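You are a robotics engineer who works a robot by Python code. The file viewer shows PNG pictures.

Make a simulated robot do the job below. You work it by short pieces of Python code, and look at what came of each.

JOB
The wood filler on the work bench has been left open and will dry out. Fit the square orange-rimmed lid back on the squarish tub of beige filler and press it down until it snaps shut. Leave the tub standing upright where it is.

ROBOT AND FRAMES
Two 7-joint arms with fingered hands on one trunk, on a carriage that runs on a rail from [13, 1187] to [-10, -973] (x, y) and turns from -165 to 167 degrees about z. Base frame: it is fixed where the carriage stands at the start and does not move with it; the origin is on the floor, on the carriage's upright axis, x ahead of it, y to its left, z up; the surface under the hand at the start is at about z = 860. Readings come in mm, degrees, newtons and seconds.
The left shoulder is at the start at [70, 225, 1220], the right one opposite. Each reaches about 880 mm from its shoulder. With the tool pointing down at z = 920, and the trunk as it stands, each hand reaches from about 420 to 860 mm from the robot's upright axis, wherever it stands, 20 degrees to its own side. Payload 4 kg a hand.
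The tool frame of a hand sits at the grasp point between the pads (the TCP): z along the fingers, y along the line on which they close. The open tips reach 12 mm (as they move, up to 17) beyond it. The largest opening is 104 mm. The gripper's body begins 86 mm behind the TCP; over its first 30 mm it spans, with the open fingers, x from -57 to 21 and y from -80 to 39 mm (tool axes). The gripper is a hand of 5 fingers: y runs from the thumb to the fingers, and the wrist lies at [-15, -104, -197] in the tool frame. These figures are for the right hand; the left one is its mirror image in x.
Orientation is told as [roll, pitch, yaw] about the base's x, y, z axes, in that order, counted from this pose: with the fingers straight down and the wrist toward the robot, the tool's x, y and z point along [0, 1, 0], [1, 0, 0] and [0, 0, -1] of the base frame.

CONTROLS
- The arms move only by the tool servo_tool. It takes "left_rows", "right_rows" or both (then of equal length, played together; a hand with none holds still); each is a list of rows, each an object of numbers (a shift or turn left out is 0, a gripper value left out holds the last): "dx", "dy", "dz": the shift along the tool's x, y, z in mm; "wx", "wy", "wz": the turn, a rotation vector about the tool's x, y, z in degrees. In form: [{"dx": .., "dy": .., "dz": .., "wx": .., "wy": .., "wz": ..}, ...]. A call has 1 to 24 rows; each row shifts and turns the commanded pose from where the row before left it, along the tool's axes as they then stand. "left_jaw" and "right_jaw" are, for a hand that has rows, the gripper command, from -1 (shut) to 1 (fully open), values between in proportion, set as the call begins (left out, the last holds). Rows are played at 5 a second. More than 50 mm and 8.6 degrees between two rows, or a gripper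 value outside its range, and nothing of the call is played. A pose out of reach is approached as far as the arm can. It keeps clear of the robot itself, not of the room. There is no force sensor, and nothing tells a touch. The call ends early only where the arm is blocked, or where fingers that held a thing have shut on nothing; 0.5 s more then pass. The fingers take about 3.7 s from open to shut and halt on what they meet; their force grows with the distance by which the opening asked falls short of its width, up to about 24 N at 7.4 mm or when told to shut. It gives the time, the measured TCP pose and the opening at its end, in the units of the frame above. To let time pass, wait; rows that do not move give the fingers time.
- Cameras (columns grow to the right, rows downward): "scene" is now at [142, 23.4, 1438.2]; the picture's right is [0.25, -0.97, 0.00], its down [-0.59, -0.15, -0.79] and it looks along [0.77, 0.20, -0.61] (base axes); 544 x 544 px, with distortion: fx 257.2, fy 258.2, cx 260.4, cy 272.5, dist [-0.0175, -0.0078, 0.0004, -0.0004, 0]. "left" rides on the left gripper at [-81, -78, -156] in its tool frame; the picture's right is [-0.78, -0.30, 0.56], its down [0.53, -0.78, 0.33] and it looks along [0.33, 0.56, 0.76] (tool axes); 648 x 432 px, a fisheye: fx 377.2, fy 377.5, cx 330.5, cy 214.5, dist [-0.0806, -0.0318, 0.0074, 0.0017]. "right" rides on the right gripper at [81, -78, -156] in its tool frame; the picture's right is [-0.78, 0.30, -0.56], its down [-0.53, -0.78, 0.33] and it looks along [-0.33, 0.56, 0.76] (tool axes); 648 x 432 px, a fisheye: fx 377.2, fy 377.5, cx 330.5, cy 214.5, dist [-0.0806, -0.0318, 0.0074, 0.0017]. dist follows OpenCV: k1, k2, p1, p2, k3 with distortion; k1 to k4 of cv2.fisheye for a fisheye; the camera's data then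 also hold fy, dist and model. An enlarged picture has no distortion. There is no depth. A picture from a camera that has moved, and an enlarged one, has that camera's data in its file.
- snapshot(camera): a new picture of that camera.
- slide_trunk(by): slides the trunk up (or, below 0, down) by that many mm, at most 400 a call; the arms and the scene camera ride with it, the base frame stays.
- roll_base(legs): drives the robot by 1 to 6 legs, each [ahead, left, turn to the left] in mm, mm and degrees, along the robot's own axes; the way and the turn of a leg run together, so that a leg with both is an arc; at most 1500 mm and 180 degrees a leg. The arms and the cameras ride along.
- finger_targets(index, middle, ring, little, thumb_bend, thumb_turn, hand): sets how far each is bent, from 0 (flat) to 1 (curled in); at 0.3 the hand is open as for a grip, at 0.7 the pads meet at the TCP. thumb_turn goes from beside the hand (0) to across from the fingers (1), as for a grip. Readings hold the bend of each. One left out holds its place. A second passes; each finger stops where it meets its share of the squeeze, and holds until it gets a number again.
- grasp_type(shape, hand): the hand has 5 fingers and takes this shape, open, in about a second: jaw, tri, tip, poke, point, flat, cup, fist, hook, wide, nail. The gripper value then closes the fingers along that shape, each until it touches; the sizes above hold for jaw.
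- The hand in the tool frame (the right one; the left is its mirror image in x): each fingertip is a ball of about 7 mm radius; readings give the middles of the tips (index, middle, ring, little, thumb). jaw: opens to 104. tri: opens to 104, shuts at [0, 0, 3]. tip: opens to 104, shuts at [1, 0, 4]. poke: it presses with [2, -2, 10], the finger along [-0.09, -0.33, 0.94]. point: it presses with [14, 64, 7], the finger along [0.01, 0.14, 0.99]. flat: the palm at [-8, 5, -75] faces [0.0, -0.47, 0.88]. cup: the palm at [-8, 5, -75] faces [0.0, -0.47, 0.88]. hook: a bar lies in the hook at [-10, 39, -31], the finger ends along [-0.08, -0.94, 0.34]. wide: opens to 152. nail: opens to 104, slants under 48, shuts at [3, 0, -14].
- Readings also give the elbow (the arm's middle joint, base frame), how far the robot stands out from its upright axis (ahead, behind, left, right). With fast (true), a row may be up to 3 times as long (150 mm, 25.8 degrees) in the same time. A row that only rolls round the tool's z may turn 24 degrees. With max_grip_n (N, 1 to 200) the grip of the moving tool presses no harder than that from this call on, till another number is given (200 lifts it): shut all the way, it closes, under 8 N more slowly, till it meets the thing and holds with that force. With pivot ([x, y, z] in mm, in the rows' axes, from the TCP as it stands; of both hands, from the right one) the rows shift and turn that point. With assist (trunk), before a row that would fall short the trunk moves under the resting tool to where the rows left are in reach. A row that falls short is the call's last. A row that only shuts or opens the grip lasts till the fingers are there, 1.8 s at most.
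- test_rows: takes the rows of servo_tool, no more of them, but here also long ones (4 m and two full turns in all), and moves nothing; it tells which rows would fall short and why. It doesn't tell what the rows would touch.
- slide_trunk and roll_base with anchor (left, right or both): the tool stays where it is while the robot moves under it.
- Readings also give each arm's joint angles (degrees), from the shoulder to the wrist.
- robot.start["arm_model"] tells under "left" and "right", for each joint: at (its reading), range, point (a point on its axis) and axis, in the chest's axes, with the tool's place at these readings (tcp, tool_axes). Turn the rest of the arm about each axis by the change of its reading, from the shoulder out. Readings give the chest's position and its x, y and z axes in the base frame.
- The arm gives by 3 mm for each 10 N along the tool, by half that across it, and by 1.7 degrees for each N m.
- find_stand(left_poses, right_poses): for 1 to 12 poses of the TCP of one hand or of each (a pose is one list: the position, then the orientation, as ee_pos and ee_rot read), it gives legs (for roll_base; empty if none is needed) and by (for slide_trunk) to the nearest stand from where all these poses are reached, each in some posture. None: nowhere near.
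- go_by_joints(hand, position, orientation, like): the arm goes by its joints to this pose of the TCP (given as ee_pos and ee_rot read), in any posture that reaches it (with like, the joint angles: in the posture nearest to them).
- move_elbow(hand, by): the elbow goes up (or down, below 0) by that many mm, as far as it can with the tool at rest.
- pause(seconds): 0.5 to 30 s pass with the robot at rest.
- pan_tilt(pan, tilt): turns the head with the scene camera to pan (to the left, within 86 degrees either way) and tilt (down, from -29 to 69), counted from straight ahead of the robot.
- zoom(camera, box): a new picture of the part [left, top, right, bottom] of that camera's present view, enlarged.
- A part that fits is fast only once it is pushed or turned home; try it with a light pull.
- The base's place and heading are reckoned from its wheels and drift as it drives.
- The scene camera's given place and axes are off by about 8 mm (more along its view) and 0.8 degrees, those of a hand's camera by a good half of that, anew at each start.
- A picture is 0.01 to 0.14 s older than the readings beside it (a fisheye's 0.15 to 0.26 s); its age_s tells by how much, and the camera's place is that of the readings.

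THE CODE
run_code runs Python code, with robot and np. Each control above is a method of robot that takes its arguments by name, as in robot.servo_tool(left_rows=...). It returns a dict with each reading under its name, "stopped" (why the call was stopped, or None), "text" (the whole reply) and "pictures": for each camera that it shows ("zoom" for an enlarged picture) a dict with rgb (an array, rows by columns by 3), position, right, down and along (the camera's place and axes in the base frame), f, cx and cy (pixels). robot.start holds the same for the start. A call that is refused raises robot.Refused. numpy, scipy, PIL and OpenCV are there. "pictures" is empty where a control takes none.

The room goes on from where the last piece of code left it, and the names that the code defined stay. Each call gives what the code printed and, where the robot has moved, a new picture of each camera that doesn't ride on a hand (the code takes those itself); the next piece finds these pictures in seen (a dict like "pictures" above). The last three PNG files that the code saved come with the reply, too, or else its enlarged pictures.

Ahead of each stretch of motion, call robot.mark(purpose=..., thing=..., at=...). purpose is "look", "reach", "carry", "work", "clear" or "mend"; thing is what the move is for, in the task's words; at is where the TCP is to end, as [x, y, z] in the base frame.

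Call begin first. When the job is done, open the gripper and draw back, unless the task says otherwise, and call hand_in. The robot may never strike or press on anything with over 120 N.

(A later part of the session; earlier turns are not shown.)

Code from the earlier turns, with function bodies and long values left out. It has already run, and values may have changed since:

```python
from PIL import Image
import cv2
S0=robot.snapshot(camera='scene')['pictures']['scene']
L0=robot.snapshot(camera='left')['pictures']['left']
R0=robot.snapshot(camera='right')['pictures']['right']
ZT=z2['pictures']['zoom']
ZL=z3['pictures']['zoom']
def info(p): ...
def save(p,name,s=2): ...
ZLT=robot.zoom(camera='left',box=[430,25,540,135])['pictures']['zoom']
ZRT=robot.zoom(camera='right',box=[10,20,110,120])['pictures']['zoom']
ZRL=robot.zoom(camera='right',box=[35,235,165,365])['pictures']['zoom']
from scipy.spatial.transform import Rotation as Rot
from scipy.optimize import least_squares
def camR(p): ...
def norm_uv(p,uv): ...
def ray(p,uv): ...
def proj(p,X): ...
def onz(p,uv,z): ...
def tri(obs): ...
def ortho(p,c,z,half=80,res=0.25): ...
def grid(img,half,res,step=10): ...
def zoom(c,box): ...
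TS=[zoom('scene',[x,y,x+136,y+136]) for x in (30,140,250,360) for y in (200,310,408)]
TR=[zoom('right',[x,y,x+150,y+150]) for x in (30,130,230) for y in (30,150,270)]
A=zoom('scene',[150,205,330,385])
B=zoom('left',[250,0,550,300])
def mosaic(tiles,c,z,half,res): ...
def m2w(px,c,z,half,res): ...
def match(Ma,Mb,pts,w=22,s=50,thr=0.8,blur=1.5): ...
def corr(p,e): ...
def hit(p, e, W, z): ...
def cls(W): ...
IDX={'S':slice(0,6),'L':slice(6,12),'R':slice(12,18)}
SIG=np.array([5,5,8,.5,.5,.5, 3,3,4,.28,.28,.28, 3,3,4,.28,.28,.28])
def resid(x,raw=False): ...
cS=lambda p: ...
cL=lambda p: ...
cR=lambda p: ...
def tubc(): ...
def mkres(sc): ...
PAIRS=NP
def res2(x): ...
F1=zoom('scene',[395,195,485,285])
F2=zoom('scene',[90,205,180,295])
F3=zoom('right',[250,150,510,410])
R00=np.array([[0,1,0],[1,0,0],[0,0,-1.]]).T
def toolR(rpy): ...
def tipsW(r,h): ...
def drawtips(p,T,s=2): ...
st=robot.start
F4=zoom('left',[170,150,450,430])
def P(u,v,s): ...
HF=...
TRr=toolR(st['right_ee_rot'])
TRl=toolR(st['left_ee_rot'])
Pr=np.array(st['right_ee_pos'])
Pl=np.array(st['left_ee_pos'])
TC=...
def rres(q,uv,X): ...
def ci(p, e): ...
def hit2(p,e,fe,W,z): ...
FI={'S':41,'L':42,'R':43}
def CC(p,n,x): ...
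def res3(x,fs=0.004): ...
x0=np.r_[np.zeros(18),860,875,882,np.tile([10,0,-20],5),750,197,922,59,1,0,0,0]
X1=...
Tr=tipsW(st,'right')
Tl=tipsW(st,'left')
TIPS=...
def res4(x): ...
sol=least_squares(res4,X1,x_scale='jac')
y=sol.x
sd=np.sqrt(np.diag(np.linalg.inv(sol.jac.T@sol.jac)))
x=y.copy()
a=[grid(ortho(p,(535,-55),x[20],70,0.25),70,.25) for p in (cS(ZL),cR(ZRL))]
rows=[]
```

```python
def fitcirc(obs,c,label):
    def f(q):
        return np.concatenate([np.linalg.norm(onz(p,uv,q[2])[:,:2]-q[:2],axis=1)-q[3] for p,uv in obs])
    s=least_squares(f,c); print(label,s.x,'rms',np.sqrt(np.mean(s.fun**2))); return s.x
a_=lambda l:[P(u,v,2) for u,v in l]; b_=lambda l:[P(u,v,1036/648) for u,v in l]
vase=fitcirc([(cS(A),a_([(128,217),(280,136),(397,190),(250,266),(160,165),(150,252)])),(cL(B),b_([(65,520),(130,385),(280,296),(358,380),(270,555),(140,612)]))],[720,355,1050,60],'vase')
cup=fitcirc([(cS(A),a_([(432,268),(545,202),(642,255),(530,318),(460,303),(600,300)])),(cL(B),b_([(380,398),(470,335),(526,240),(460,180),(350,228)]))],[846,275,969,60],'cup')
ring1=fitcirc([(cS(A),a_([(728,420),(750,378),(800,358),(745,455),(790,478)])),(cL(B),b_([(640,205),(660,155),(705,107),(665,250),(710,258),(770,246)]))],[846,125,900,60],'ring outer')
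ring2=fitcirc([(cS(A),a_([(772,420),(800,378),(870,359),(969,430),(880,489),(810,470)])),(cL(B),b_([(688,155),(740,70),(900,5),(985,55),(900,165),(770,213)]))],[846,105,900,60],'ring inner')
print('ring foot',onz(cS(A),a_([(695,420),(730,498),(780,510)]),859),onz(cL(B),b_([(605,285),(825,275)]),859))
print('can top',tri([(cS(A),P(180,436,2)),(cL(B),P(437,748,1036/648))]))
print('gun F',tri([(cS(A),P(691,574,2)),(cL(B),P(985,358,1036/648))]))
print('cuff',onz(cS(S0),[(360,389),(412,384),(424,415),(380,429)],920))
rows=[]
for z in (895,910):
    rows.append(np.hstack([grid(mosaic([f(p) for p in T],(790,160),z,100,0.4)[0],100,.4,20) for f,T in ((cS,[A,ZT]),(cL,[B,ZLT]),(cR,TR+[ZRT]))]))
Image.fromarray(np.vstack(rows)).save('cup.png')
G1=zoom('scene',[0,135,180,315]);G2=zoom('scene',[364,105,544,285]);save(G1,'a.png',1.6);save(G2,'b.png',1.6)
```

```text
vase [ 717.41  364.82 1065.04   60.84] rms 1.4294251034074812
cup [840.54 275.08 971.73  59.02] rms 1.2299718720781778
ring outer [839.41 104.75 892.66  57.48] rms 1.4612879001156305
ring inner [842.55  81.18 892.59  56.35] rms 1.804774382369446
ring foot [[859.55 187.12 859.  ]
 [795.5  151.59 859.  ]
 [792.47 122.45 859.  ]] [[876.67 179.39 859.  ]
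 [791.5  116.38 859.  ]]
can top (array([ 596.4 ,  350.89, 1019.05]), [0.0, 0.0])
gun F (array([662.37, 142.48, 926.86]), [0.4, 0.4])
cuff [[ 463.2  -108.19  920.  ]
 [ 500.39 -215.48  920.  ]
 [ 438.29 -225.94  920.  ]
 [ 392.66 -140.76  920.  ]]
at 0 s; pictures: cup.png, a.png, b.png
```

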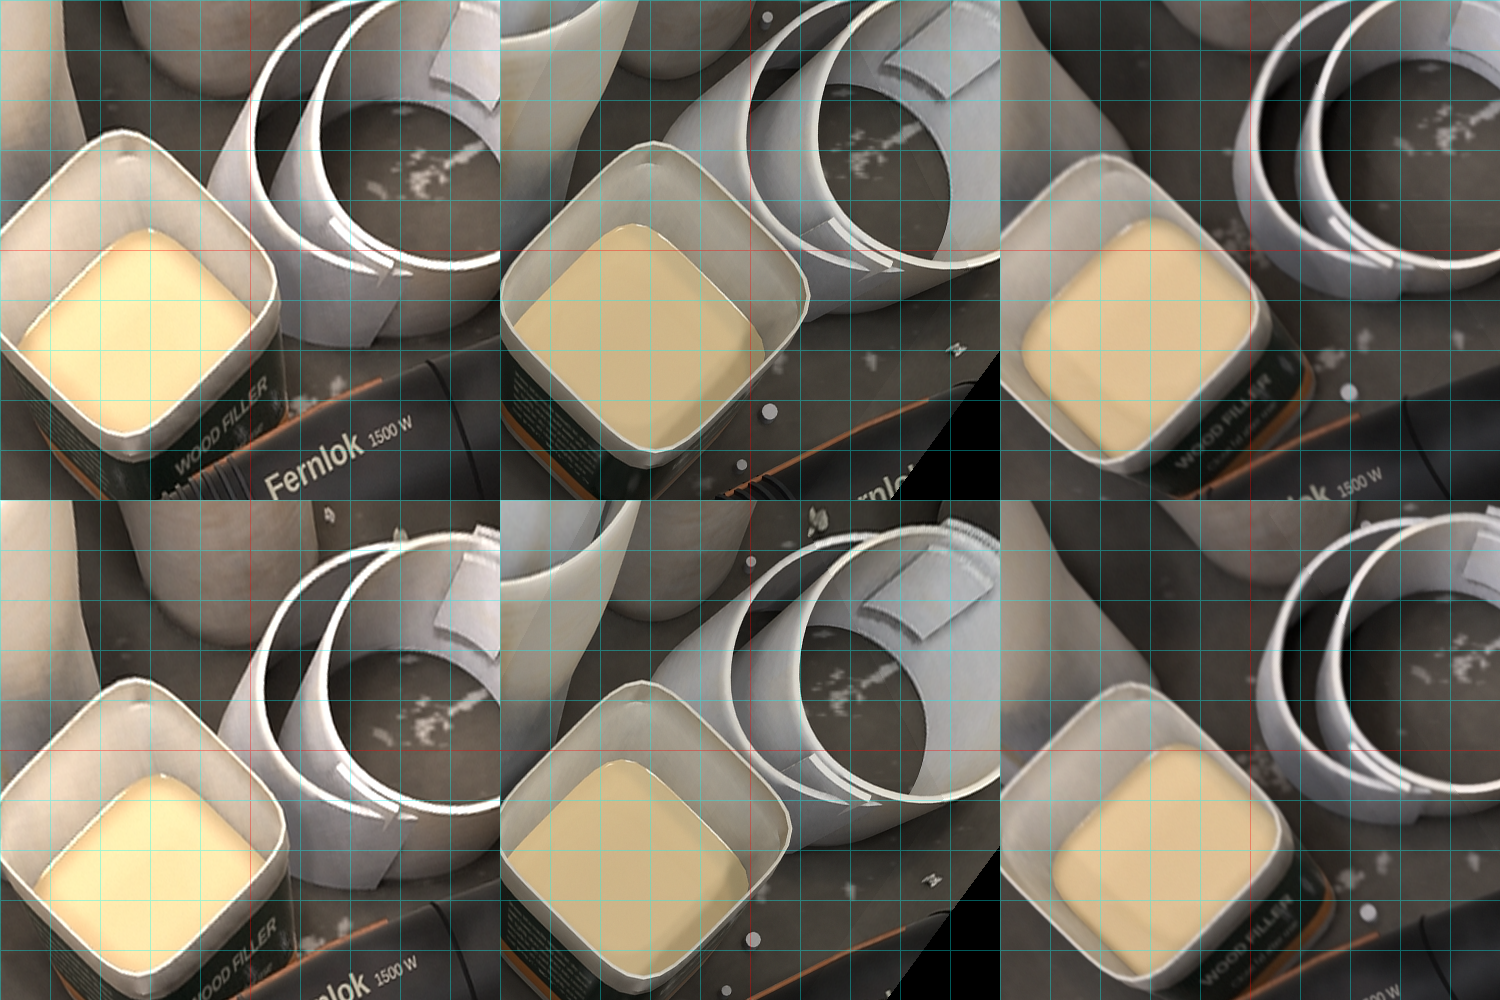

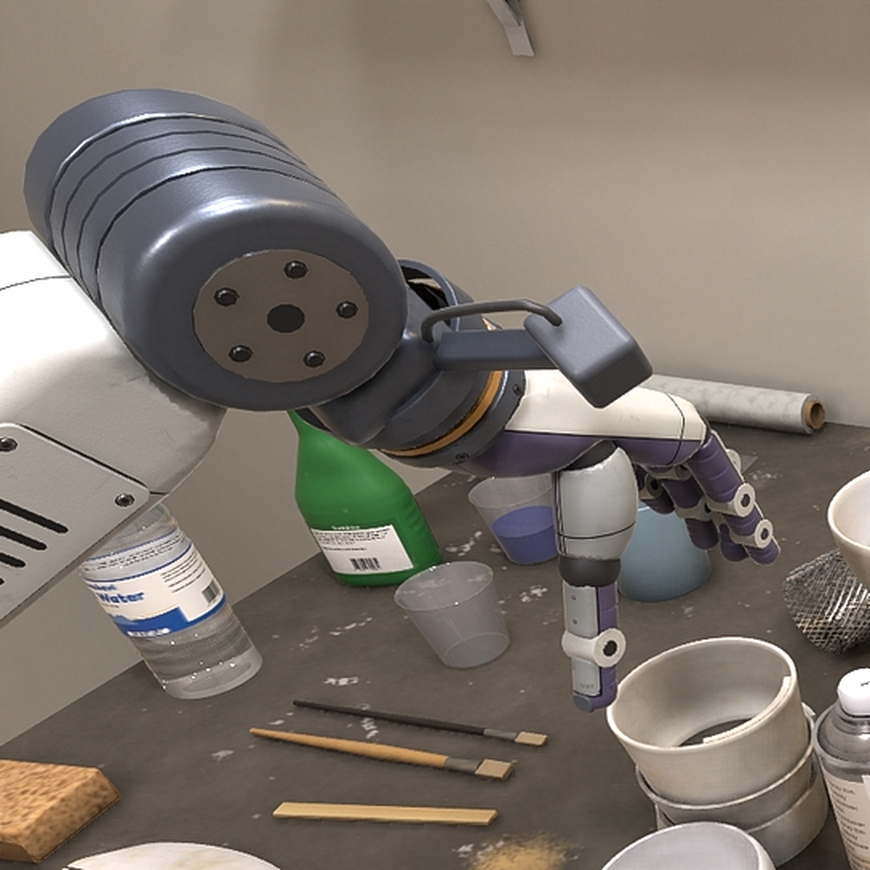

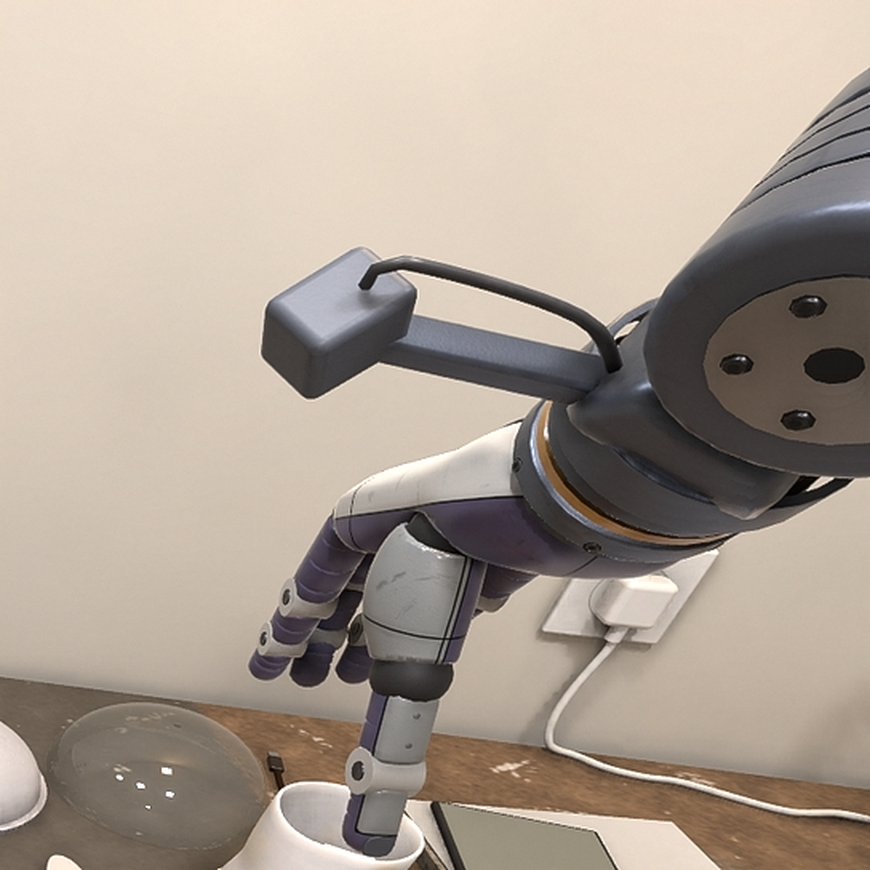

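```python
AM=st['arm_model']
def fk(h,q,chest=None,axes=np.eye(3)):
    m=AM[h]; chest=np.array(st['chest position']) if chest is None else np.array(chest)
    R=np.eye(3);t=np.zeros(3);pts=[];axs=[];Ts=[]
    for i in range(7):
        p=np.array(m['point'][i]);a=np.array(m['axis'][i])
        pts.append(R@p+t);axs.append(R@a)
        Ri=Rot.from_rotvec(a*np.radians(q[i]-m['at'][i])).as_matrix()
        t=R@(p-Ri@p)+t;R=R@Ri;Ts.append((R.copy(),t.copy()))
    A_=np.array(axes).T
    return np.array(pts)@A_.T+chest,np.array(axs)@A_.T,A_@(R@m['tcp']+t)+chest,A_@R@np.array(m['tool_axes']).T
def circ(c,a,r,n=48):
    a=a/np.linalg.norm(a);u=np.cross(a,[0.1,0.2,1.]);u/=np.linalg.norm(u);v=np.cross(a,u);t=np.linspace(0,2*np.pi,n,endpoint=False)
    return c+r*(np.outer(np.cos(t),u)+np.outer(np.sin(t),v))
def draw(p,curves,s=1.6,col=(0,255,0)):
    im=cv2.resize(p['rgb'],None,fx=s,fy=s,interpolation=cv2.INTER_CUBIC)
    for c in curves:
        uv=(proj(p,c)+.5)*s-.5; cv2.polylines(im,[(uv*16).round().astype(np.int32)],True,col,1,cv2.LINE_AA,4)
    return im
ims=[]
for h,G in (('left',G1),('right',G2)):
    pt,ax,tcp,Rt=fk(h,st[h+'_joint angles']); print(h,tcp,st[h+'_ee_pos'])
    cs=[circ(pt[5]+ax[5]*d,ax[5],40) for d in (-45,45)]+[circ(pt[5]+ax[6]*d,ax[6],36) for d in (45,85)]
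    ims.append(draw(cS(G),cs))
    if h=='left':
        s=least_squares(lambda d:(proj(cS(G),pt[5]+ax[5]*d[0])[0]-P(285,317,1.6)),[40]);print('cap',s.x,s.fun)
Image.fromarray(np.hstack(ims)).save('a.png')
```

```text
left [ 520.89  384.85 1114.03] [519.7, 384.3, 1115.1]
cap [32.38] [ 0.59 -0.55]
right [ 584.26 -182.89 1176.34] [583.3, -182.9, 1176.9]
at 0 s; pictures: a.png
```

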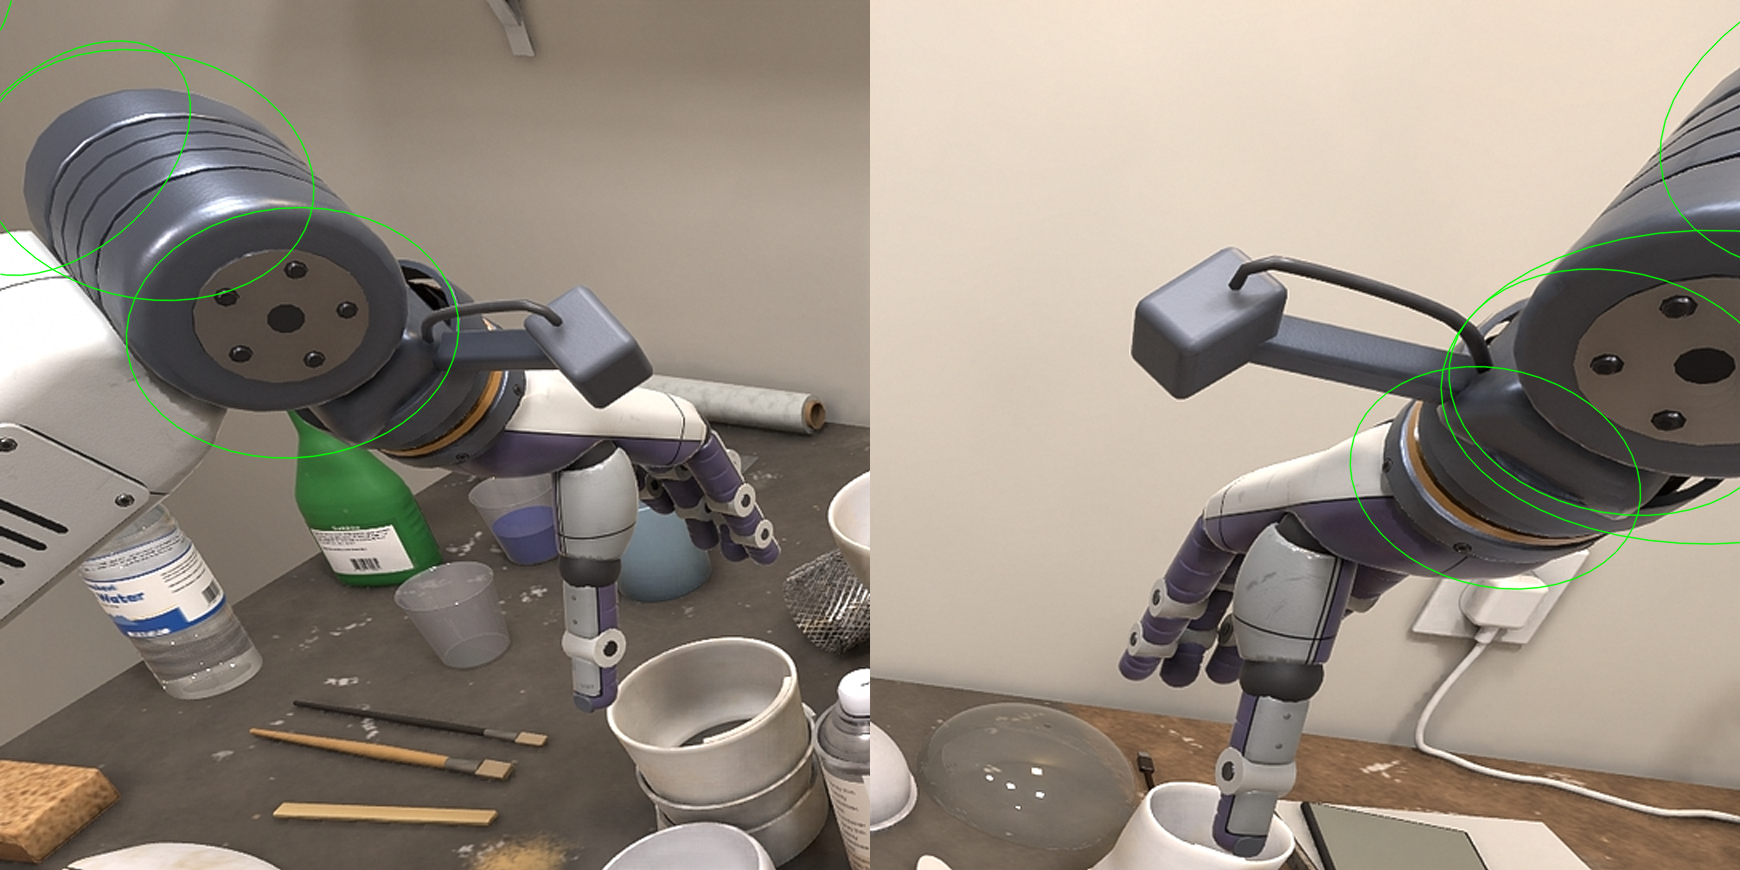

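```python
Z=np.array([0,0,1.])
def lathe(c,prof,dz=4):
    zs=np.arange(prof[0][0],prof[-1][0]-.1,-dz); pz,pr=np.array(prof[::-1]).T
    return np.vstack([circ(np.array([c[0],c[1],z]),Z,np.interp(z,pz,pr),90) for z in zs])
vp=[(1066,62),(1040,58),(1000,45),(965,37),(930,45),(880,60),(859,62)]
cp=[(971,60),(950,57),(930,51),(910,43),(859,41)]
OBS={'vase':lathe((717.4,364.8),vp),'cup':lathe((842.5,275.3),cp),'cup2':lathe((925,188),cp),'ring':lathe((841,105),[(900,59),(859,64)]),
     'can':lathe((596,351),[(1020,15),(1000,16),(990,34),(859,34)]),
     'gun':np.vstack([circ(np.array([650,175,893.])+t*np.array([.44,-.9,0]),np.array([.44,-.9,0]),35) for t in range(0,200,5)])}
cs=[circ(np.array([717.4,364.8,z]),Z,r) for z,r in vp]+[circ(np.array([842.5,275.3,z]),Z,r) for z,r in cp]+[circ(np.array([925,188,971.]),Z,60)]+[circ(np.array([650,175,893.])+t*np.array([.44,-.9,0]),np.array([.44,-.9,0]),35) for t in (0,100,180)]
Image.fromarray(np.hstack([draw(cS(A),cs,900/544),draw(cL(B),cs,900/648)])).save('a.png')
def segd(Pts,a,b):
    a=np.array(a,float);b=np.array(b,float);t=np.clip((Pts-a)@(b-a)/((b-a)@(b-a)),0,1);return np.linalg.norm(Pts-a-np.outer(t,b-a),axis=1)
def cyld(Pts,c,a,r,d0,d1):
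    v=Pts-c;s=v@a;rad=np.linalg.norm(v-np.outer(s,a),axis=1)-r;ax=np.maximum(d0-s,s-d1)
    return np.where((rad<0)&(ax<0),np.maximum(rad,ax),np.hypot(np.maximum(rad,0),np.maximum(ax,0)))
HANDL={'little':[((43,57,-19),(46,42,-52),10),((46,42,-52),(48,15,-82),11)],'ring':[((28,60,0),(29,48,-38),10),((29,48,-38),(29,18,-78),11)],
 'mid':[((11,59,4),(11,50,-36),10),((11,50,-36),(11,18,-78),11)],'index':[((-6,59,3),(-8,44,-37),10),((-8,44,-37),(-10,18,-76),11)],
 'thumb':[((0,-60,2),(0,-45,-55),11),((0,-45,-55),(0,-30,-90),17)],'palm':[((40,5,-92),(36,-45,-120),19),((-5,5,-92),(-3,-45,-120),19)],'cam':[((-84,-82,-163),(-10,-75,-160),20)]}
def clear(q,chest=None,hand=HANDL,verbose=False):
    pt,ax,tcp,Rt=fk('left',q,chest); out={}
    for on,O in OBS.items():
        T=(O-tcp)@Rt; d={k:min((segd(T,a,b)-r).min() for a,b,r in v) for k,v in hand.items()}
        d['housing']=cyld(O,pt[5],ax[5],35,-35,35).min(); d['flange']=cyld(O,pt[5],ax[6],37,0,90).min()
        d['fore']=cyld(O,pt[5],ax[4],50,45,330).min(); d['elbow']=(np.linalg.norm(O-pt[3],axis=1)-75).min()
        k=min(d,key=d.get); out[on]=(k,round(float(d[k])))
    return out
def ik(h,pos,Rt,ez,q0,chest=None):
    rg=np.array(AM[h]['range'])
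    def f(q):
        pt,ax,t,R=fk(h,q,chest); return np.r_[t-pos,Rot.from_matrix(R@Rt.T).as_rotvec()*300,(pt[3][2]-ez)*.03]
    s=least_squares(f,q0,bounds=(rg[:,0],rg[:,1])); return s.x,np.abs(s.fun[:6]).max()
def handR(yaw,lean): return toolR([0,0,yaw])@Rot.from_rotvec([0,np.radians(lean),0]).as_matrix()
print(handR(-45,7)@[15,-104,-197],handR(-45,0)@[15,-104,-197])
for lean,s in ((0,5),(4,8),(6,12),(8,14)):
    Rt=handR(-44.7,lean); pos=np.array([754.9,204,918.])-s*handR(-44.7,0)[:,0]
    for ez in (1060,1120,1180):
        q,e=ik('left',pos,Rt,ez,st['left_joint angles']); print(lean,s,ez,q.round(),round(e,1),fk('left',q)[0][3].round(),clear(q))
```

```text
[-79.99  67.09 197.36] [-62.93  84.15 197.  ]
0 5 1060 [ 59.   5.   3.  43.  28. -79. -50.] 0.0 [ 373.  255. 1063.] {'vase': ('housing', 6), 'cup': ('little', 5), 'cup2': ('little', 38), 'ring': ('index', 10), 'can': ('fore', 45), 'gun': ('thumb', 51)}
0 5 1120 [ 70.  24. -60.  43.  83. -59. -36.] 0.0 [ 373.  348. 1120.] {'vase': ('housing', 5), 'cup': ('little', 5), 'cup2': ('little', 38), 'ring': ('index', 10), 'can': ('fore', 47), 'gun': ('thumb', 51)}
0 5 1180 [ 84.  26. -98.  43. 117. -47. -39.] 0.0 [ 382.  358. 1180.] {'vase': ('housing', 5), 'cup': ('little', 5), 'cup2': ('little', 38), 'ring': ('index', 10), 'can': ('fore', 66), 'gun': ('thumb', 51)}
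4 8 1060 [ 58.  15. -24.  50.  48. -71. -39.] 0.0 [ 362.  305. 1060.] {'vase': ('housing', 17), 'cup': ('little', 12), 'cup2': ('little', 40), 'ring': ('index', 10), 'can': ('fore', 39), 'gun': ('thumb', 48)}
4 8 1120 [ 70.  26. -64.  50.  80. -56. -31.] 0.0 [ 368.  361. 1120.] {'vase': ('housing', 15), 'cup': ('little', 12), 'cup2': ('little', 40), 'ring': ('index', 10), 'can': ('fore', 50), 'gun': ('thumb', 48)}
4 8 1180 [ 83.  28. -97.  50. 108. -43. -32.] 0.0 [ 377.  370. 1180.] {'vase': ('housing', 16), 'cup': ('little', 12), 'cup2': ('little', 40), 'ring': ('index', 10), 'can': ('fore', 67), 'gun': ('thumb', 48)}
6 12 1060 [ 58.  18. -30.  54.  52. -69. -36.] 0.0 [ 357.  320. 1060.] {'vase': ('housing', 24), 'cup': ('little', 18), 'cup2': ('little', 43), 'ring': ('index', 10), 'can': ('fore', 41), 'gun': ('thumb', 44)}
6 12 1120 [ 70.  28. -66.  54.  78. -55. -28.] 0.0 [ 365.  368. 1120.] {'vase': ('housing', 23), 'cup': ('little', 18), 'cup2': ('little', 43), 'ring': ('index', 10), 'can': ('fore', 52), 'gun': ('thumb', 44)}
6 12 1180 [ 83.  29. -97.  54. 103. -42. -28.] 0.0 [ 374.  376. 1180.] {'vase': ('housing', 23), 'cup': ('little', 18), 'cup2': ('little', 43), 'ring': ('index', 10), 'can': ('fore', 68), 'gun': ('thumb', 44)}
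8 14 1060 [ 58.  20. -34.  56.  52. -67. -33.] 0.0 [ 354.  329. 1060.] {'vase': ('housing', 31), 'cup': ('little', 22), 'cup2': ('little', 45), 'ring': ('index', 10), 'can': ('fore', 43), 'gun': ('thumb', 43)}
8 14 1120 [ 70.  29. -67.  56.  76. -53. -26.] 0.0 [ 362.  372. 1120.] {'vase': ('housing', 29), 'cup': ('little', 22), 'cup2': ('little', 45), 'ring': ('index', 10), 'can': ('fore', 54), 'gun': ('thumb', 43)}
8 14 1180 [ 83.  30. -97.  56.  98. -41. -25.] 0.0 [ 372.  380. 1180.] {'vase': ('housing', 29), 'cup': ('little', 22), 'cup2': ('little', 45), 'ring': ('index', 10), 'can': ('fore', 69), 'gun': ('thumb', 43)}
at 0 s; pictures: a.png
```

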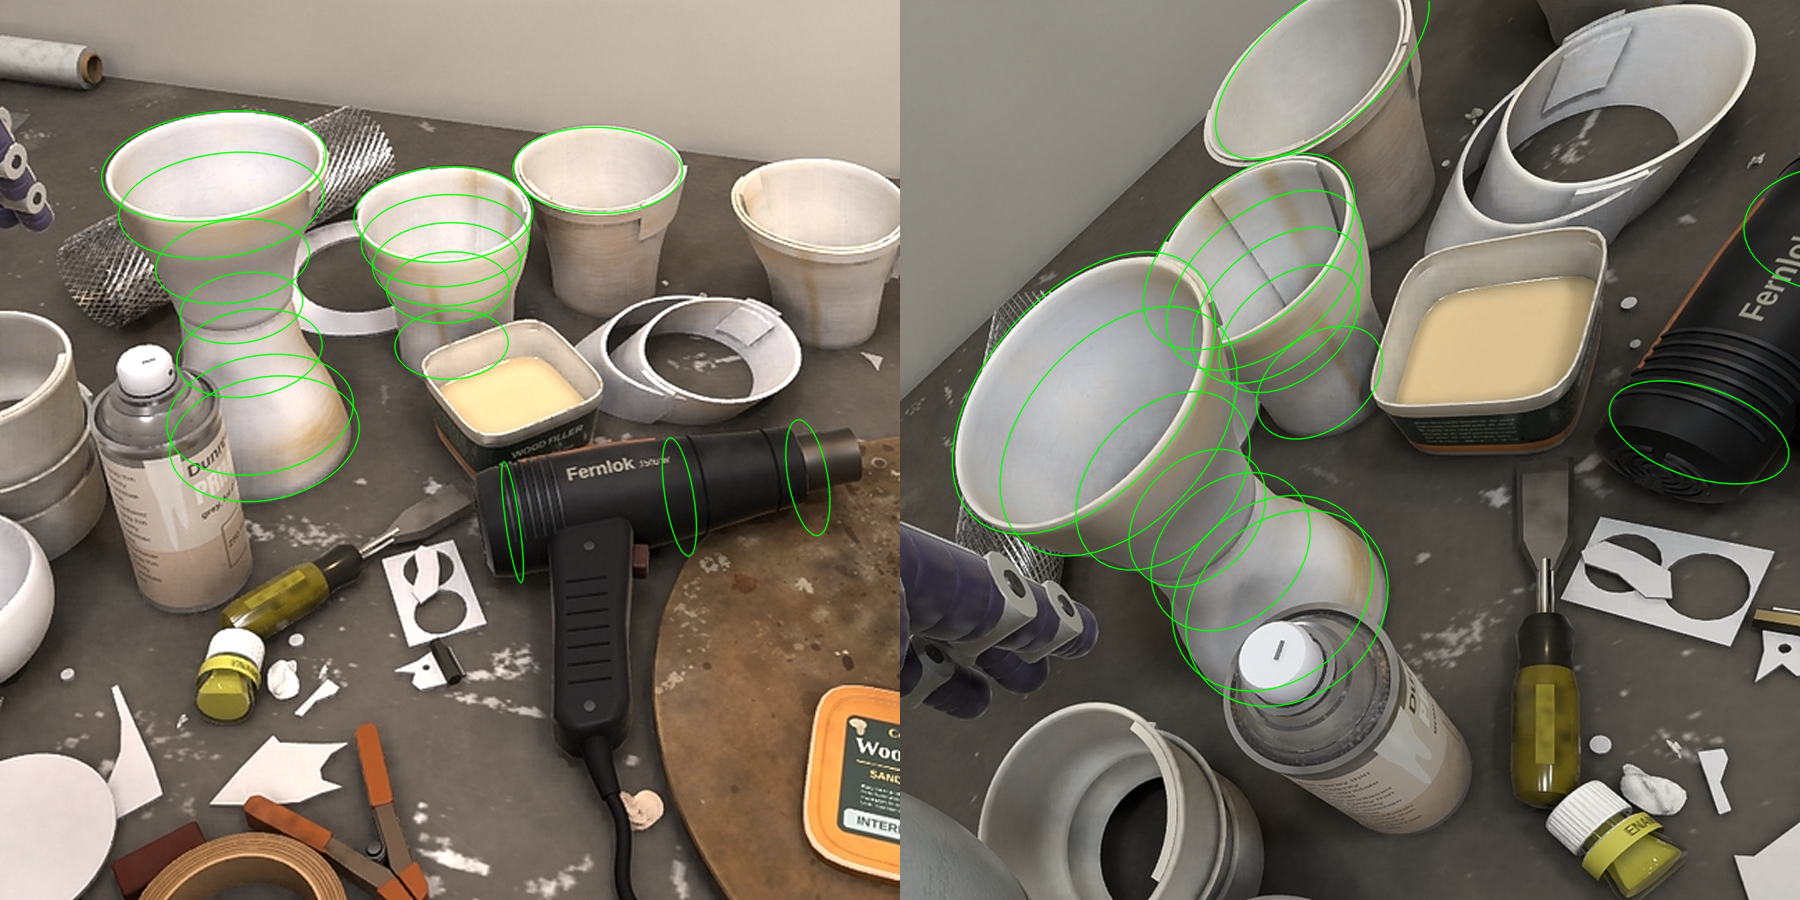

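```python
from scipy.spatial.transform import Slerp
CMD={'p':np.array([519.9,384.1,1115.2]),'R':toolR([0,0,0])}
def mkrows(poses,start=None):
    p,R=(CMD['p'],CMD['R']) if start is None else start; rows=[]
    for p2,R2 in poses:
        d=R.T@(p2-p); w=np.degrees(Rot.from_matrix(R.T@R2).as_rotvec())
        rows.append(dict(zip(('dx','dy','dz','wx','wy','wz'),[round(float(v),4) for v in np.r_[d,w]]))); p,R=p2,R2
    return rows
def bez(ctrl,R1,n,start=None,rot_end=1.0,rot_start=0.0,ease=0.6):
    p0,R0_=(CMD['p'],CMD['R']) if start is None else start
    C=np.array([p0]+[np.array(c,float) for c in ctrl]); t=np.linspace(0,1,400)
    Q=np.repeat(C[None],400,0)
    while Q.shape[1]>1: Q=Q[:,:-1]*(1-t)[:,None,None]+Q[:,1:]*t[:,None,None]
    Q=Q[:,0]; s=np.r_[0,np.cumsum(np.linalg.norm(np.diff(Q,axis=0),axis=1))]; s=s/s[-1] if s[-1]>1e-9 else t
    u=np.arange(1,n+1)/n; u=(1-ease)*u+ease*(3*u**2-2*u**3); sl=Slerp([0,1],Rot.from_matrix([R0_,R1]))
    return [(np.array([np.interp(a,s,Q[:,k]) for k in range(3)]),sl(np.clip((a-rot_start)/(rot_end-rot_start),0,1)).as_matrix()) for a in u]
LOG=[]
def show(r):
    print('t',r['clock'],'stopped',r['stopped']); print('pos',r['left_ee_pos'],'cmd',CMD['p'],'rot',r['left_ee_rot'],'cmd',Rot.from_matrix(CMD['R']@R00.T).as_euler('xyz',degrees=True))
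    print('grip',r['left_grip_width'],r['left_bend'],r['left_fingertips']); print('q',r['left_joint angles'],'elbow',r['left_elbow'],'chest',r['chest position'])
def play(poses,**kw):
    r=robot.servo_tool(left_rows=mkrows(poses),**kw); CMD['p'],CMD['R']=poses[-1][0].copy(),poses[-1][1].copy(); LOG.append(r); show(r); return r
def handR(yaw,lean,pitch=0): return toolR([0,0,yaw])@Rot.from_rotvec([np.radians(pitch),0,0]).as_matrix()@Rot.from_rotvec([0,np.radians(lean),0]).as_matrix()
RG=handR(-90.8,5,-0.4)
print((np.array([[-6,59,3],[11,59,4],[28,60,0],[0,-60,2.3]])@RG.T))
path=bez([(520,200,1120),(530,-59,1060),(530,-59,918)],RG,19,rot_end=0.92)
rows=mkrows(path); print(max(np.linalg.norm([r['dx'],r['dy'],r['dz']]) for r in rows),max(np.linalg.norm([r['wx'],r['wy'],r['wz']]) for r in rows))
print(robot.test_rows(left_rows=rows)['text'])
RT=handR(-44.7,5,-0.4)
print(robot.test_rows(left_rows=mkrows(path+[(np.array([530,-59,885.]),RG),(np.array([540,-50,970.]),RG),(np.array([720,170,965.]),RT),(np.array([748,197,918.]),RT)]))['text'])
q=st['left_joint angles']
for p,R in path[::2]:
    q,e=ik('left',p,R,1165-(1115-p[2])*0.6,q); print(p.round(),q.round(),fk('left',q)[0][3].round(),clear(q))
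```

```text
[[ -6.54 -58.94  -3.1 ]
 [ 10.48 -59.17  -2.61]
 [ 27.05 -60.37   2.86]
 [  1.04  59.97  -2.71]]
35.97533354216469 6.755246720142796
every row is in reach
left fingertips at the last pose, as now bent (base frame): [[524.0, -117.0, 915.0], [541.0, -118.0, 916.0], [557.0, -120.0, 921.0], [571.0, -117.0, 941.0], [531.0, 0.0, 916.0]]
every row is in reach
left fingertips at the last pose, as now bent (base frame): [[785.0, 152.0, 915.0], [798.0, 163.0, 916.0], [810.0, 174.0, 921.0], [817.0, 186.0, 941.0], [706.0, 238.0, 916.0]]
[ 520.  370. 1115.] [ 55.  72. -31. 114.  70. -86.  30.] [ 177.  545. 1165.] {'vase': ('mid', 79), 'cup': ('index', 250), 'cup2': ('index', 347), 'ring': ('index', 364), 'can': ('index', 83), 'gun': ('index', 262)}
[ 520.  330. 1115.] [ 60.  69. -36. 116.  72. -85.  28.] [ 194.  539. 1165.] {'vase': ('ring', 78), 'cup': ('mid', 241), 'cup2': ('index', 330), 'ring': ('index', 339), 'can': ('mid', 82), 'gun': ('index', 232)}
[ 521.  275. 1111.] [ 65.  64. -42. 117.  74. -83.  25.] [ 222.  526. 1163.] {'vase': ('ring', 94), 'cup': ('ring', 231), 'cup2': ('ring', 313), 'ring': ('index', 311), 'can': ('ring', 98), 'gun': ('index', 199)}
[ 522.  210. 1102.] [ 68.  57. -48. 117.  75. -81.  20.] [ 258.  504. 1157.] {'vase': ('little', 135), 'cup': ('ring', 235), 'cup2': ('ring', 298), 'ring': ('ring', 284), 'can': ('ring', 149), 'gun': ('mid', 175)}
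[ 524.  141. 1087.] [ 70.  49. -53. 115.  75. -78.  13.] [ 297.  470. 1148.] {'vase': ('little', 198), 'cup': ('little', 257), 'cup2': ('little', 299), 'ring': ('ring', 263), 'can': ('thumb', 182), 'gun': ('ring', 168)}
[ 526.   74. 1064.] [ 70.  39. -57. 111.  75. -76.   4.] [ 332.  428. 1134.] {'vase': ('fore', 231), 'cup': ('little', 293), 'cup2': ('little', 315), 'ring': ('ring', 259), 'can': ('fore', 194), 'gun': ('ring', 168)}
[ 527.   13. 1032.] [ 68.  30. -60. 104.  76. -73.  -8.] [ 356.  382. 1115.] {'vase': ('fore', 211), 'cup': ('thumb', 325), 'cup2': ('little', 344), 'ring': ('little', 268), 'can': ('fore', 166), 'gun': ('ring', 171)}
[529. -32. 992.] [ 65.  23. -62.  96.  77. -72. -21.] [ 366.  340. 1091.] {'vase': ('fore', 203), 'cup': ('fore', 324), 'cup2': ('palm', 361), 'ring': ('thumb', 272), 'can': ('elbow', 147), 'gun': ('thumb', 157)}
[530. -55. 949.] [ 61.  18. -62.  90.  76. -72. -32.] [ 363.  313. 1066.] {'vase': ('fore', 207), 'cup': ('fore', 308), 'cup2': ('palm', 353), 'ring': ('thumb', 260), 'can': ('fore', 142), 'gun': ('thumb', 143)}
[530. -59. 918.] [ 57.  17. -61.  88.  73. -70. -34.] [ 354.  307. 1047.] {'vase': ('fore', 213), 'cup': ('fore', 301), 'cup2': ('fore', 345), 'ring': ('thumb', 257), 'can': ('fore', 142), 'gun': ('thumb', 139)}
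at 0 s; pictures: scene
```

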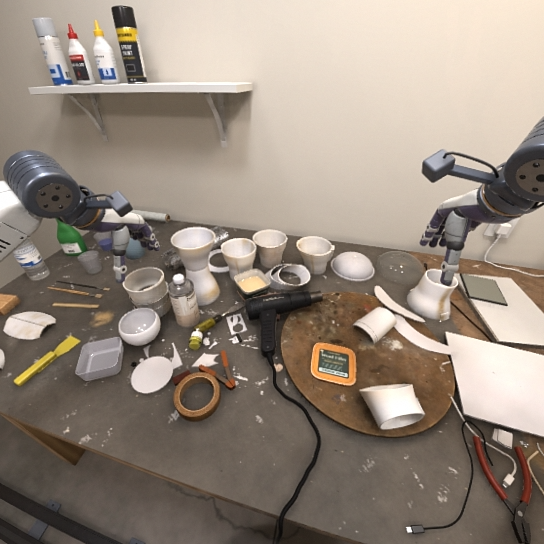

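```python
robot.mark(purpose='reach',thing='square orange-rimmed lid',at=[530,-59,885])
r=robot.grasp_type(shape='wide',hand='left'); show(r)
r1=play(path,left_jaw=0.64)
def zat(c,X,half):
    p=robot.snapshot(camera=c)['pictures'][c]; f={'scene':cS,'left':cL,'right':cR}[c]; u,v=proj(f(p),X)[0]; h,w=p['rgb'].shape[:2]
    u=np.clip(u,half,w-half);v=np.clip(v,half,h-half)
    return zoom(c,[round(u)-half,round(v)-half,round(u)+half,round(v)+half])
S1=zat('scene',(535,-59,900),45); R1=zat('right',(535,-59,890),70); L1=robot.snapshot(camera='left')['pictures']['left']; L1z=zat('left',(540,-59,883),170)
T=tipsW(r1,'left')
save(drawtips(cS(S1),T,1.6),'a.png',1);save(drawtips(cR(R1),T,1.4),'b.png',1);save(drawtips(cL(L1z),T,1.5),'c.png',1)
```

```text
t 0.9 stopped None
pos [519.7, 384.3, 1115.2] cmd [ 519.9  384.1 1115.2] rot [-0.1, 0.0, 0.1] cmd [0. 0. 0.]
grip 149.7 [0.15, 0.17, 0.16, 0.06, 0.0, 1.0] [[-6.6, 81.2, -12.4], [10.7, 82.1, -12.1], [27.8, 78.2, -13.3], [45.0, 72.8, -33.1], [0.1, -82.5, -14.1]]
q [53.8, 72.5, -30.0, 113.0, 69.7, -85.6, 30.9] elbow [170.1, 548.4, 1164.9] chest [0.9, 0.7, 1218.2]
t 5.2 stopped None
pos [528.9, -60.6, 917.9] cmd [530. -59. 918.] rot [4.9, -0.4, -90.9] cmd [  5.   -0.4 -90.8]
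grip 125.4 [0.25, 0.25, 0.23, 0.19, 0.0, 1.0] [[-5.5, 69.5, -3.0], [11.0, 68.5, -2.7], [27.7, 70.3, -6.5], [44.5, 66.2, -27.1], [-0.3, -70.0, -3.3]]
q [55.6, 15.7, -59.3, 87.9, 71.6, -71.7, -34.9] elbow [351.3, 300.7, 1043.5] chest [1.0, 0.7, 1218.2]
at 5 s; pictures: scene, a.png, b.png, c.png
```

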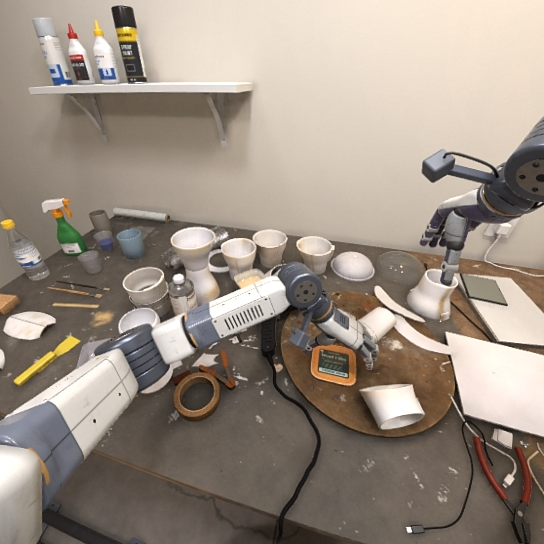

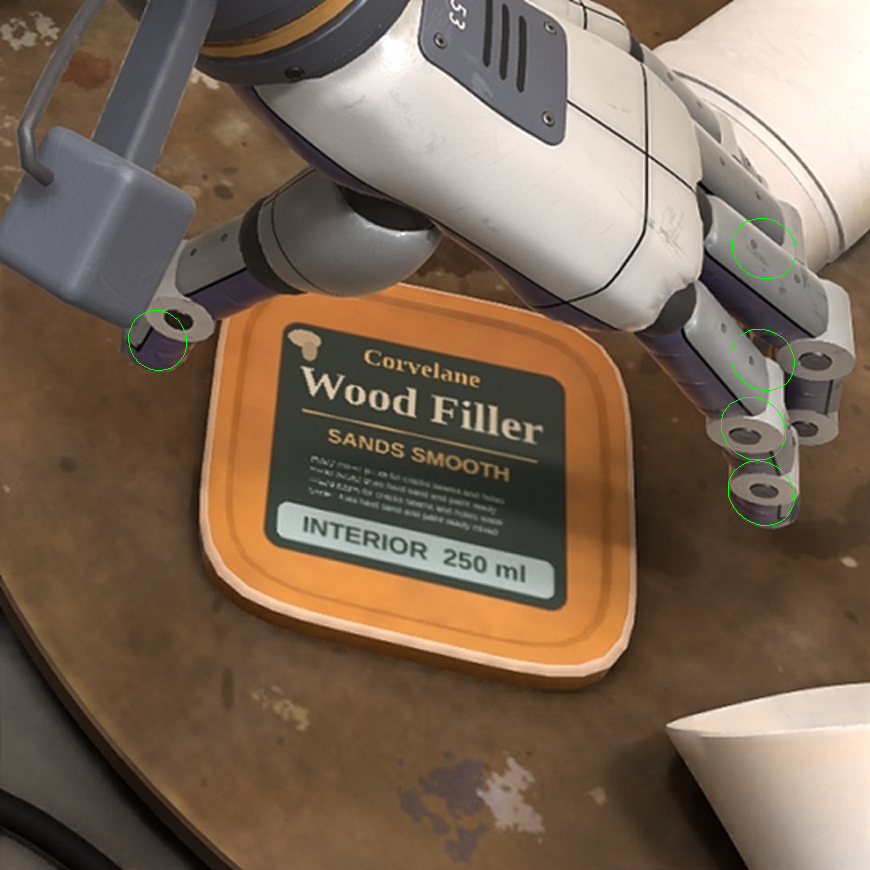

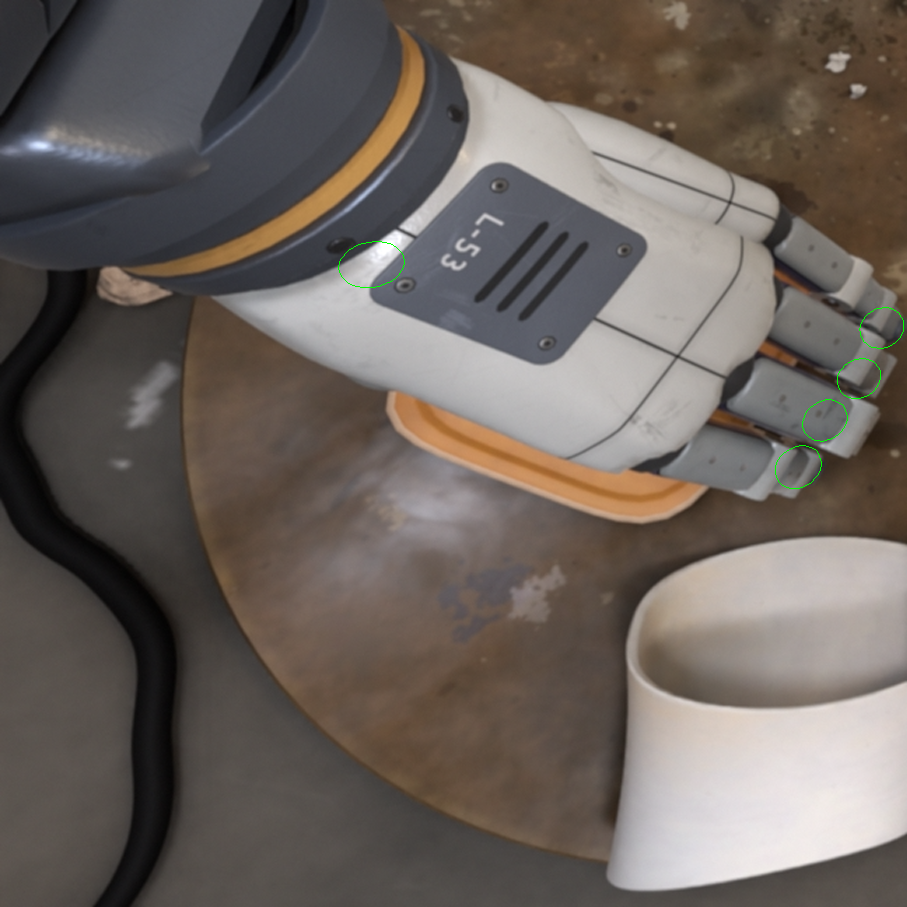

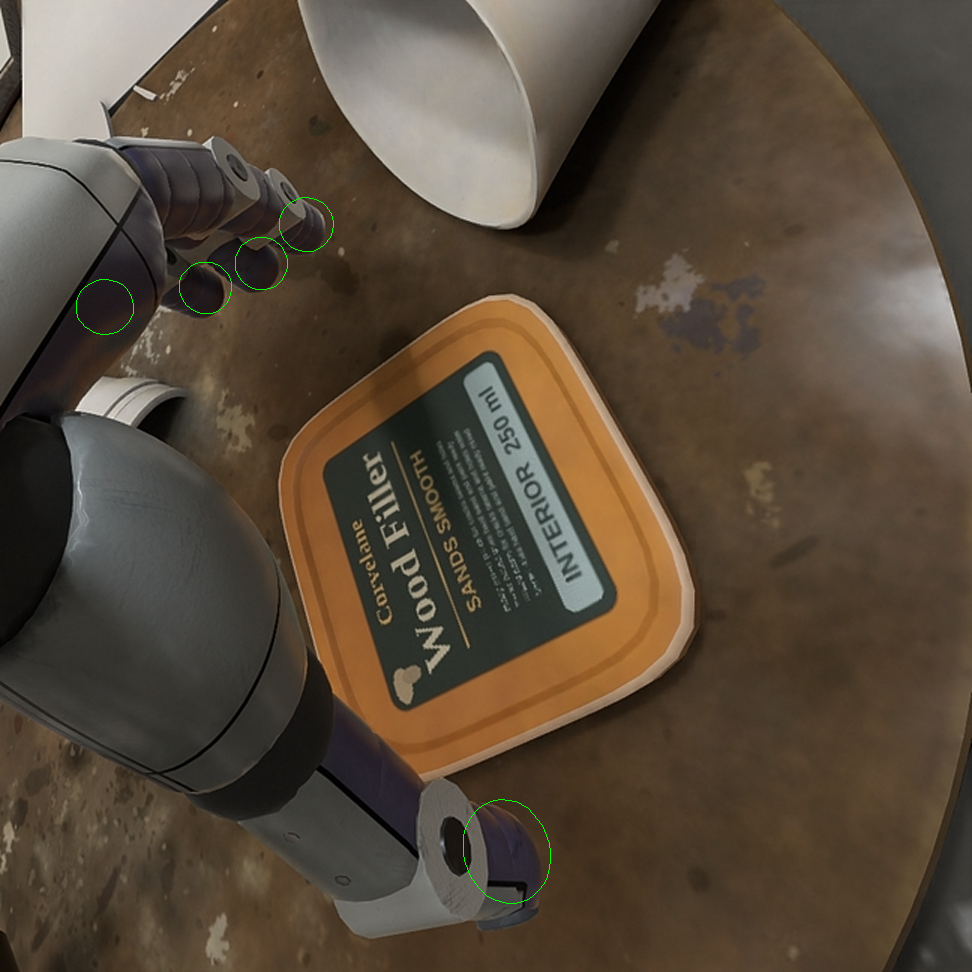

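```python
ZB=x[19]; ZLAB=x[20]
cb=(540,-59)
MB=mosaic([cS(p) for p in TS+[ZL]],cb,ZB,160,0.4)
gb=cv2.GaussianBlur(cv2.cvtColor(MB[0],cv2.COLOR_RGB2GRAY),(0,0),2)
pb=cv2.goodFeaturesToTrack(gb,1500,0.0003,14,blockSize=11).reshape(-1,2).round(); Wb=m2w(pb,cb,ZB,160,.4)
ok=(np.abs(Wb[:,:2]-cb).max(1)>68)&(np.hypot(Wb[:,0]-612,Wb[:,1]+132)<200); pb=pb[ok];Wb=Wb[ok]
ML1=mosaic([cL(L1z),cL(L1)],cb,ZB,160,.4)
m=match(MB,ML1,pb,w=20,s=20,thr=0.85); ids=list(m); print(len(ids))
W2=m2w([m[i][:2] for i in ids],cb,ZB,160,.4); print('board shift',np.median(W2-Wb[ids],0))
# label reference
MLAB=mosaic([cS(ZL)],cb,ZLAB,60,0.25)
pl=cv2.goodFeaturesToTrack(cv2.cvtColor(MLAB[0],cv2.COLOR_RGB2GRAY),200,0.01,16,blockSize=9).reshape(-1,2).round(); Wl=m2w(pl,cb,ZLAB,60,.25)
ok=np.abs(Wl[:,:2]-cb).max(1)<37; pl=pl[ok];Wl=Wl[ok]
M2=mosaic([cL(L1z)],cb,ZLAB,60,.25); m2=match(MLAB,M2,pl,w=20,s=24,thr=0.8); id2=list(m2); print(len(id2))
W3=m2w([m2[i][:2] for i in id2],cb,ZLAB,60,.25); print('label shift',np.median(W3-Wl[id2],0))
Wtrue=np.vstack([Wb[ids],Wl[id2]]); Wobs=np.vstack([W2,W3]); q=cL(L1z)
s=least_squares(lambda e:(hit(q,e,Wobs,Wtrue[:,2])-Wtrue)[:,:2].ravel(),np.zeros(6),loss='cauchy',f_scale=0.15)
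print(s.x,np.median(np.abs(s.fun))); q2=corr(q,s.x); print('cam',q['position'],q2['position'])
# where the TCP is in the map, by the hand camera
tc=(np.array(r1['left_ee_pos'])-q['position'])@camR(q); print('tcp in map',q2['position']+camR(q2)@tc,r1['left_ee_pos'])
Rt1=toolR(r1['left_ee_rot'])
for nm,a,b in (('pip',(745,435),(237,166)),('dip',(763,490),(288,191)),('thumb ip',(178,319),(455,846)),('thumb tip',(160,338),(494,864))):
    X,e=tri([(cS(S1),P(*a,1.6)),(q2,P(*b,1.5))]); print(nm,X,e,(X-r1['left_ee_pos'])@Rt1)
Image.fromarray(np.hstack([grid(MLAB[0],60,.25),grid(mosaic([q2],cb,ZLAB,60,.25)[0],60,.25)])).save('a.png')
```

```text
105
board shift [-1.85  3.95  0.  ]
67
label shift [-2.05  2.21  0.  ]
[-2.78 -3.34 -5.98 -0.12 -0.05 -0.04] 0.06238102098294718
cam [ 447.35    7.94 1053.69] [ 445.13    7.92 1060.74]
tcp in map [526.93 -60.35 924.96] [528.9, -60.6, 917.9]
pip [ 506.02 -114.72  966.09] [2.6, 2.6] [-17.86  54.81 -49.51]
dip [ 510.16 -124.76  942.77] [2.7, 2.7] [-15.58  64.62 -25.85]
thumb ip [572.14   4.74 874.94] [1.6, 1.6] [ 38.42 -66.31  45.95]
thumb tip [547.81   9.83 898.63] [2.0, 2.0] [ 16.13 -70.85  20.23]
at 5 s; pictures: a.png
```

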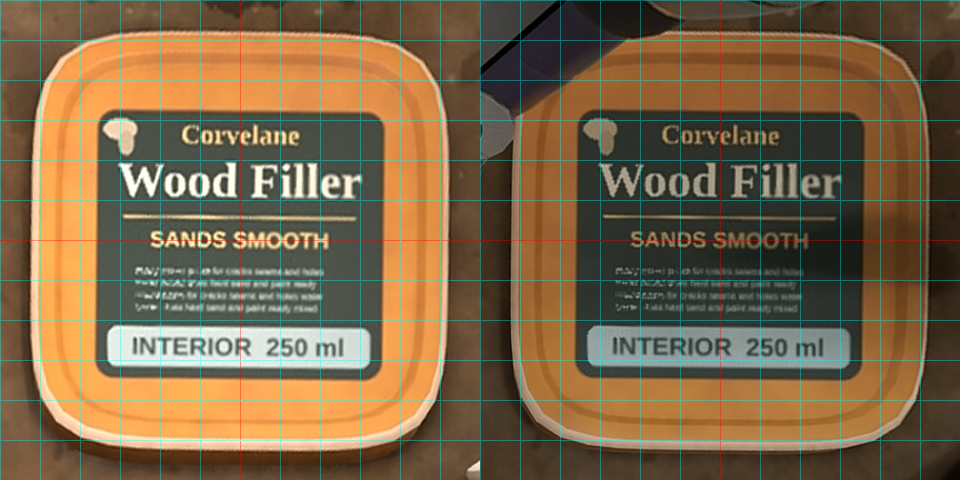

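```python
for p in (S0,S1,R0,R1,L1,L1z): print(p['position'],np.round(p['along'],4).tolist(),np.round(p['right'],4).tolist(),p['age_s'])
S1b=zat('scene',(535,-59,900),45); R1b=zat('right',(535,-59,890),70); rr=robot.snapshot(camera='left'); L1b=rr['pictures']['left']; L1zb=zat('left',(540,-59,883),170)
print(rr['text'][:600])
for p in (S1b,R1b,L1b,L1zb): print(p['position'],np.round(p['along'],4).tolist(),np.round(p['right'],4).tolist(),p['age_s'])
def pnp_board(q,lab=True):
    m=match(MB,mosaic([q],cb,ZB,160,.4),pb,w=20,s=20,thr=0.85); ids=list(m)
    Wt=Wb[ids];Wo=m2w([m[i][:2] for i in ids],cb,ZB,160,.4)
    if lab:
        m2=match(MLAB,mosaic([q],cb,ZLAB,60,.25),pl,w=20,s=24,thr=0.8); id2=list(m2)
        if id2: Wt=np.vstack([Wt,Wl[id2]]);Wo=np.vstack([Wo,m2w([m2[i][:2] for i in id2],cb,ZLAB,60,.25)])
    s=least_squares(lambda e:np.r_[(hit(q,e,Wo,Wt[:,2])-Wt)[:,:2].ravel()],np.zeros(6),loss='cauchy',f_scale=0.15)
    print('n',len(Wt),'shift',np.median(Wo-Wt,0),'e',s.x,'med',np.median(np.abs(s.fun)),'dpos',corr(q,s.x)['position']-q['position']); return corr(q,s.x)
for q in (cS(S1),cS(S1b),cR(R1),cR(R1b),cL(L1z),cL(L1zb)): q2=pnp_board(q)
```

```text
[ 142.    23.4 1438.2] [0.7683, 0.1957, -0.6095] [0.2468, -0.9691, 0.0] 0.076
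[ 142.1   23.4 1438.2] [0.7682, 0.1957, -0.6095] [0.2468, -0.9691, 0.0] 0.071
[ 506.  -102.8 1332.9] [0.5561, -0.3344, -0.7608] [0.2947, -0.7766, 0.5568] 0.218
[ 506.1 -102.7 1332.9] [0.5562, -0.3344, -0.7608] [0.2949, -0.7765, 0.5568] 0.213
[ 436.5   19.3 1066.4] [0.3881, -0.5684, -0.7255] [-0.7203, 0.304, -0.6235] 0.26
[ 436.5   19.3 1066.4] [0.3881, -0.5684, -0.7255] [-0.7203, 0.304, -0.6235] 0.26
taken
[ 142.1   23.4 1438.2] [0.7682, 0.1957, -0.6095] [0.2468, -0.9691, 0.0] 0.071
[ 506.1 -102.7 1332.9] [0.5562, -0.3344, -0.7608] [0.2949, -0.7765, 0.5568] 0.213
[ 436.5   19.3 1066.4] [0.3881, -0.5684, -0.7255] [-0.7203, 0.304, -0.6235] 0.26
[ 436.5   19.3 1066.4] [0.3881, -0.5684, -0.7255] [-0.7203, 0.304, -0.6235] 0.26
n 131 shift [-0.    0.01  0.  ] e [-0.37  0.31 -0.07  0.02  0.02 -0.04] med 0.02433300952215056 dpos [-0.32  0.3  -0.2 ]
n 129 shift [-0.    0.01  0.  ] e [-0.35  0.08 -0.09  0.01  0.02 -0.02] med 0.023456998240023452 dpos [-0.2   0.31 -0.01]
n 103 shift [0.3 0.4 0. ] e [-0.58  3.01 -0.91  0.27  0.13  0.16] med 0.0559469985723311 dpos [-3.02 -0.85 -0.62]
n 104 shift [0.29 0.4  0.  ] e [-0.91  3.19 -1.18  0.29  0.18  0.16] med 0.05346562860769666 dpos [-3.41 -0.59 -0.66]
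n 171 shift [-2.02  2.86  0.  ] e [-2.75 -3.34 -5.96 -0.12 -0.05 -0.03] med 0.05941760322573586 dpos [-2.24 -0.02  7.02]
n 172 shift [-2.02  2.87  0.  ] e [-2.77 -3.37 -5.97 -0.12 -0.05 -0.03] med 0.06032676020066674 dpos [-2.25 -0.04  7.04]
at 5 s; pictures: 064_zoom.png, 066_zoom.png, 069_zoom.png
```

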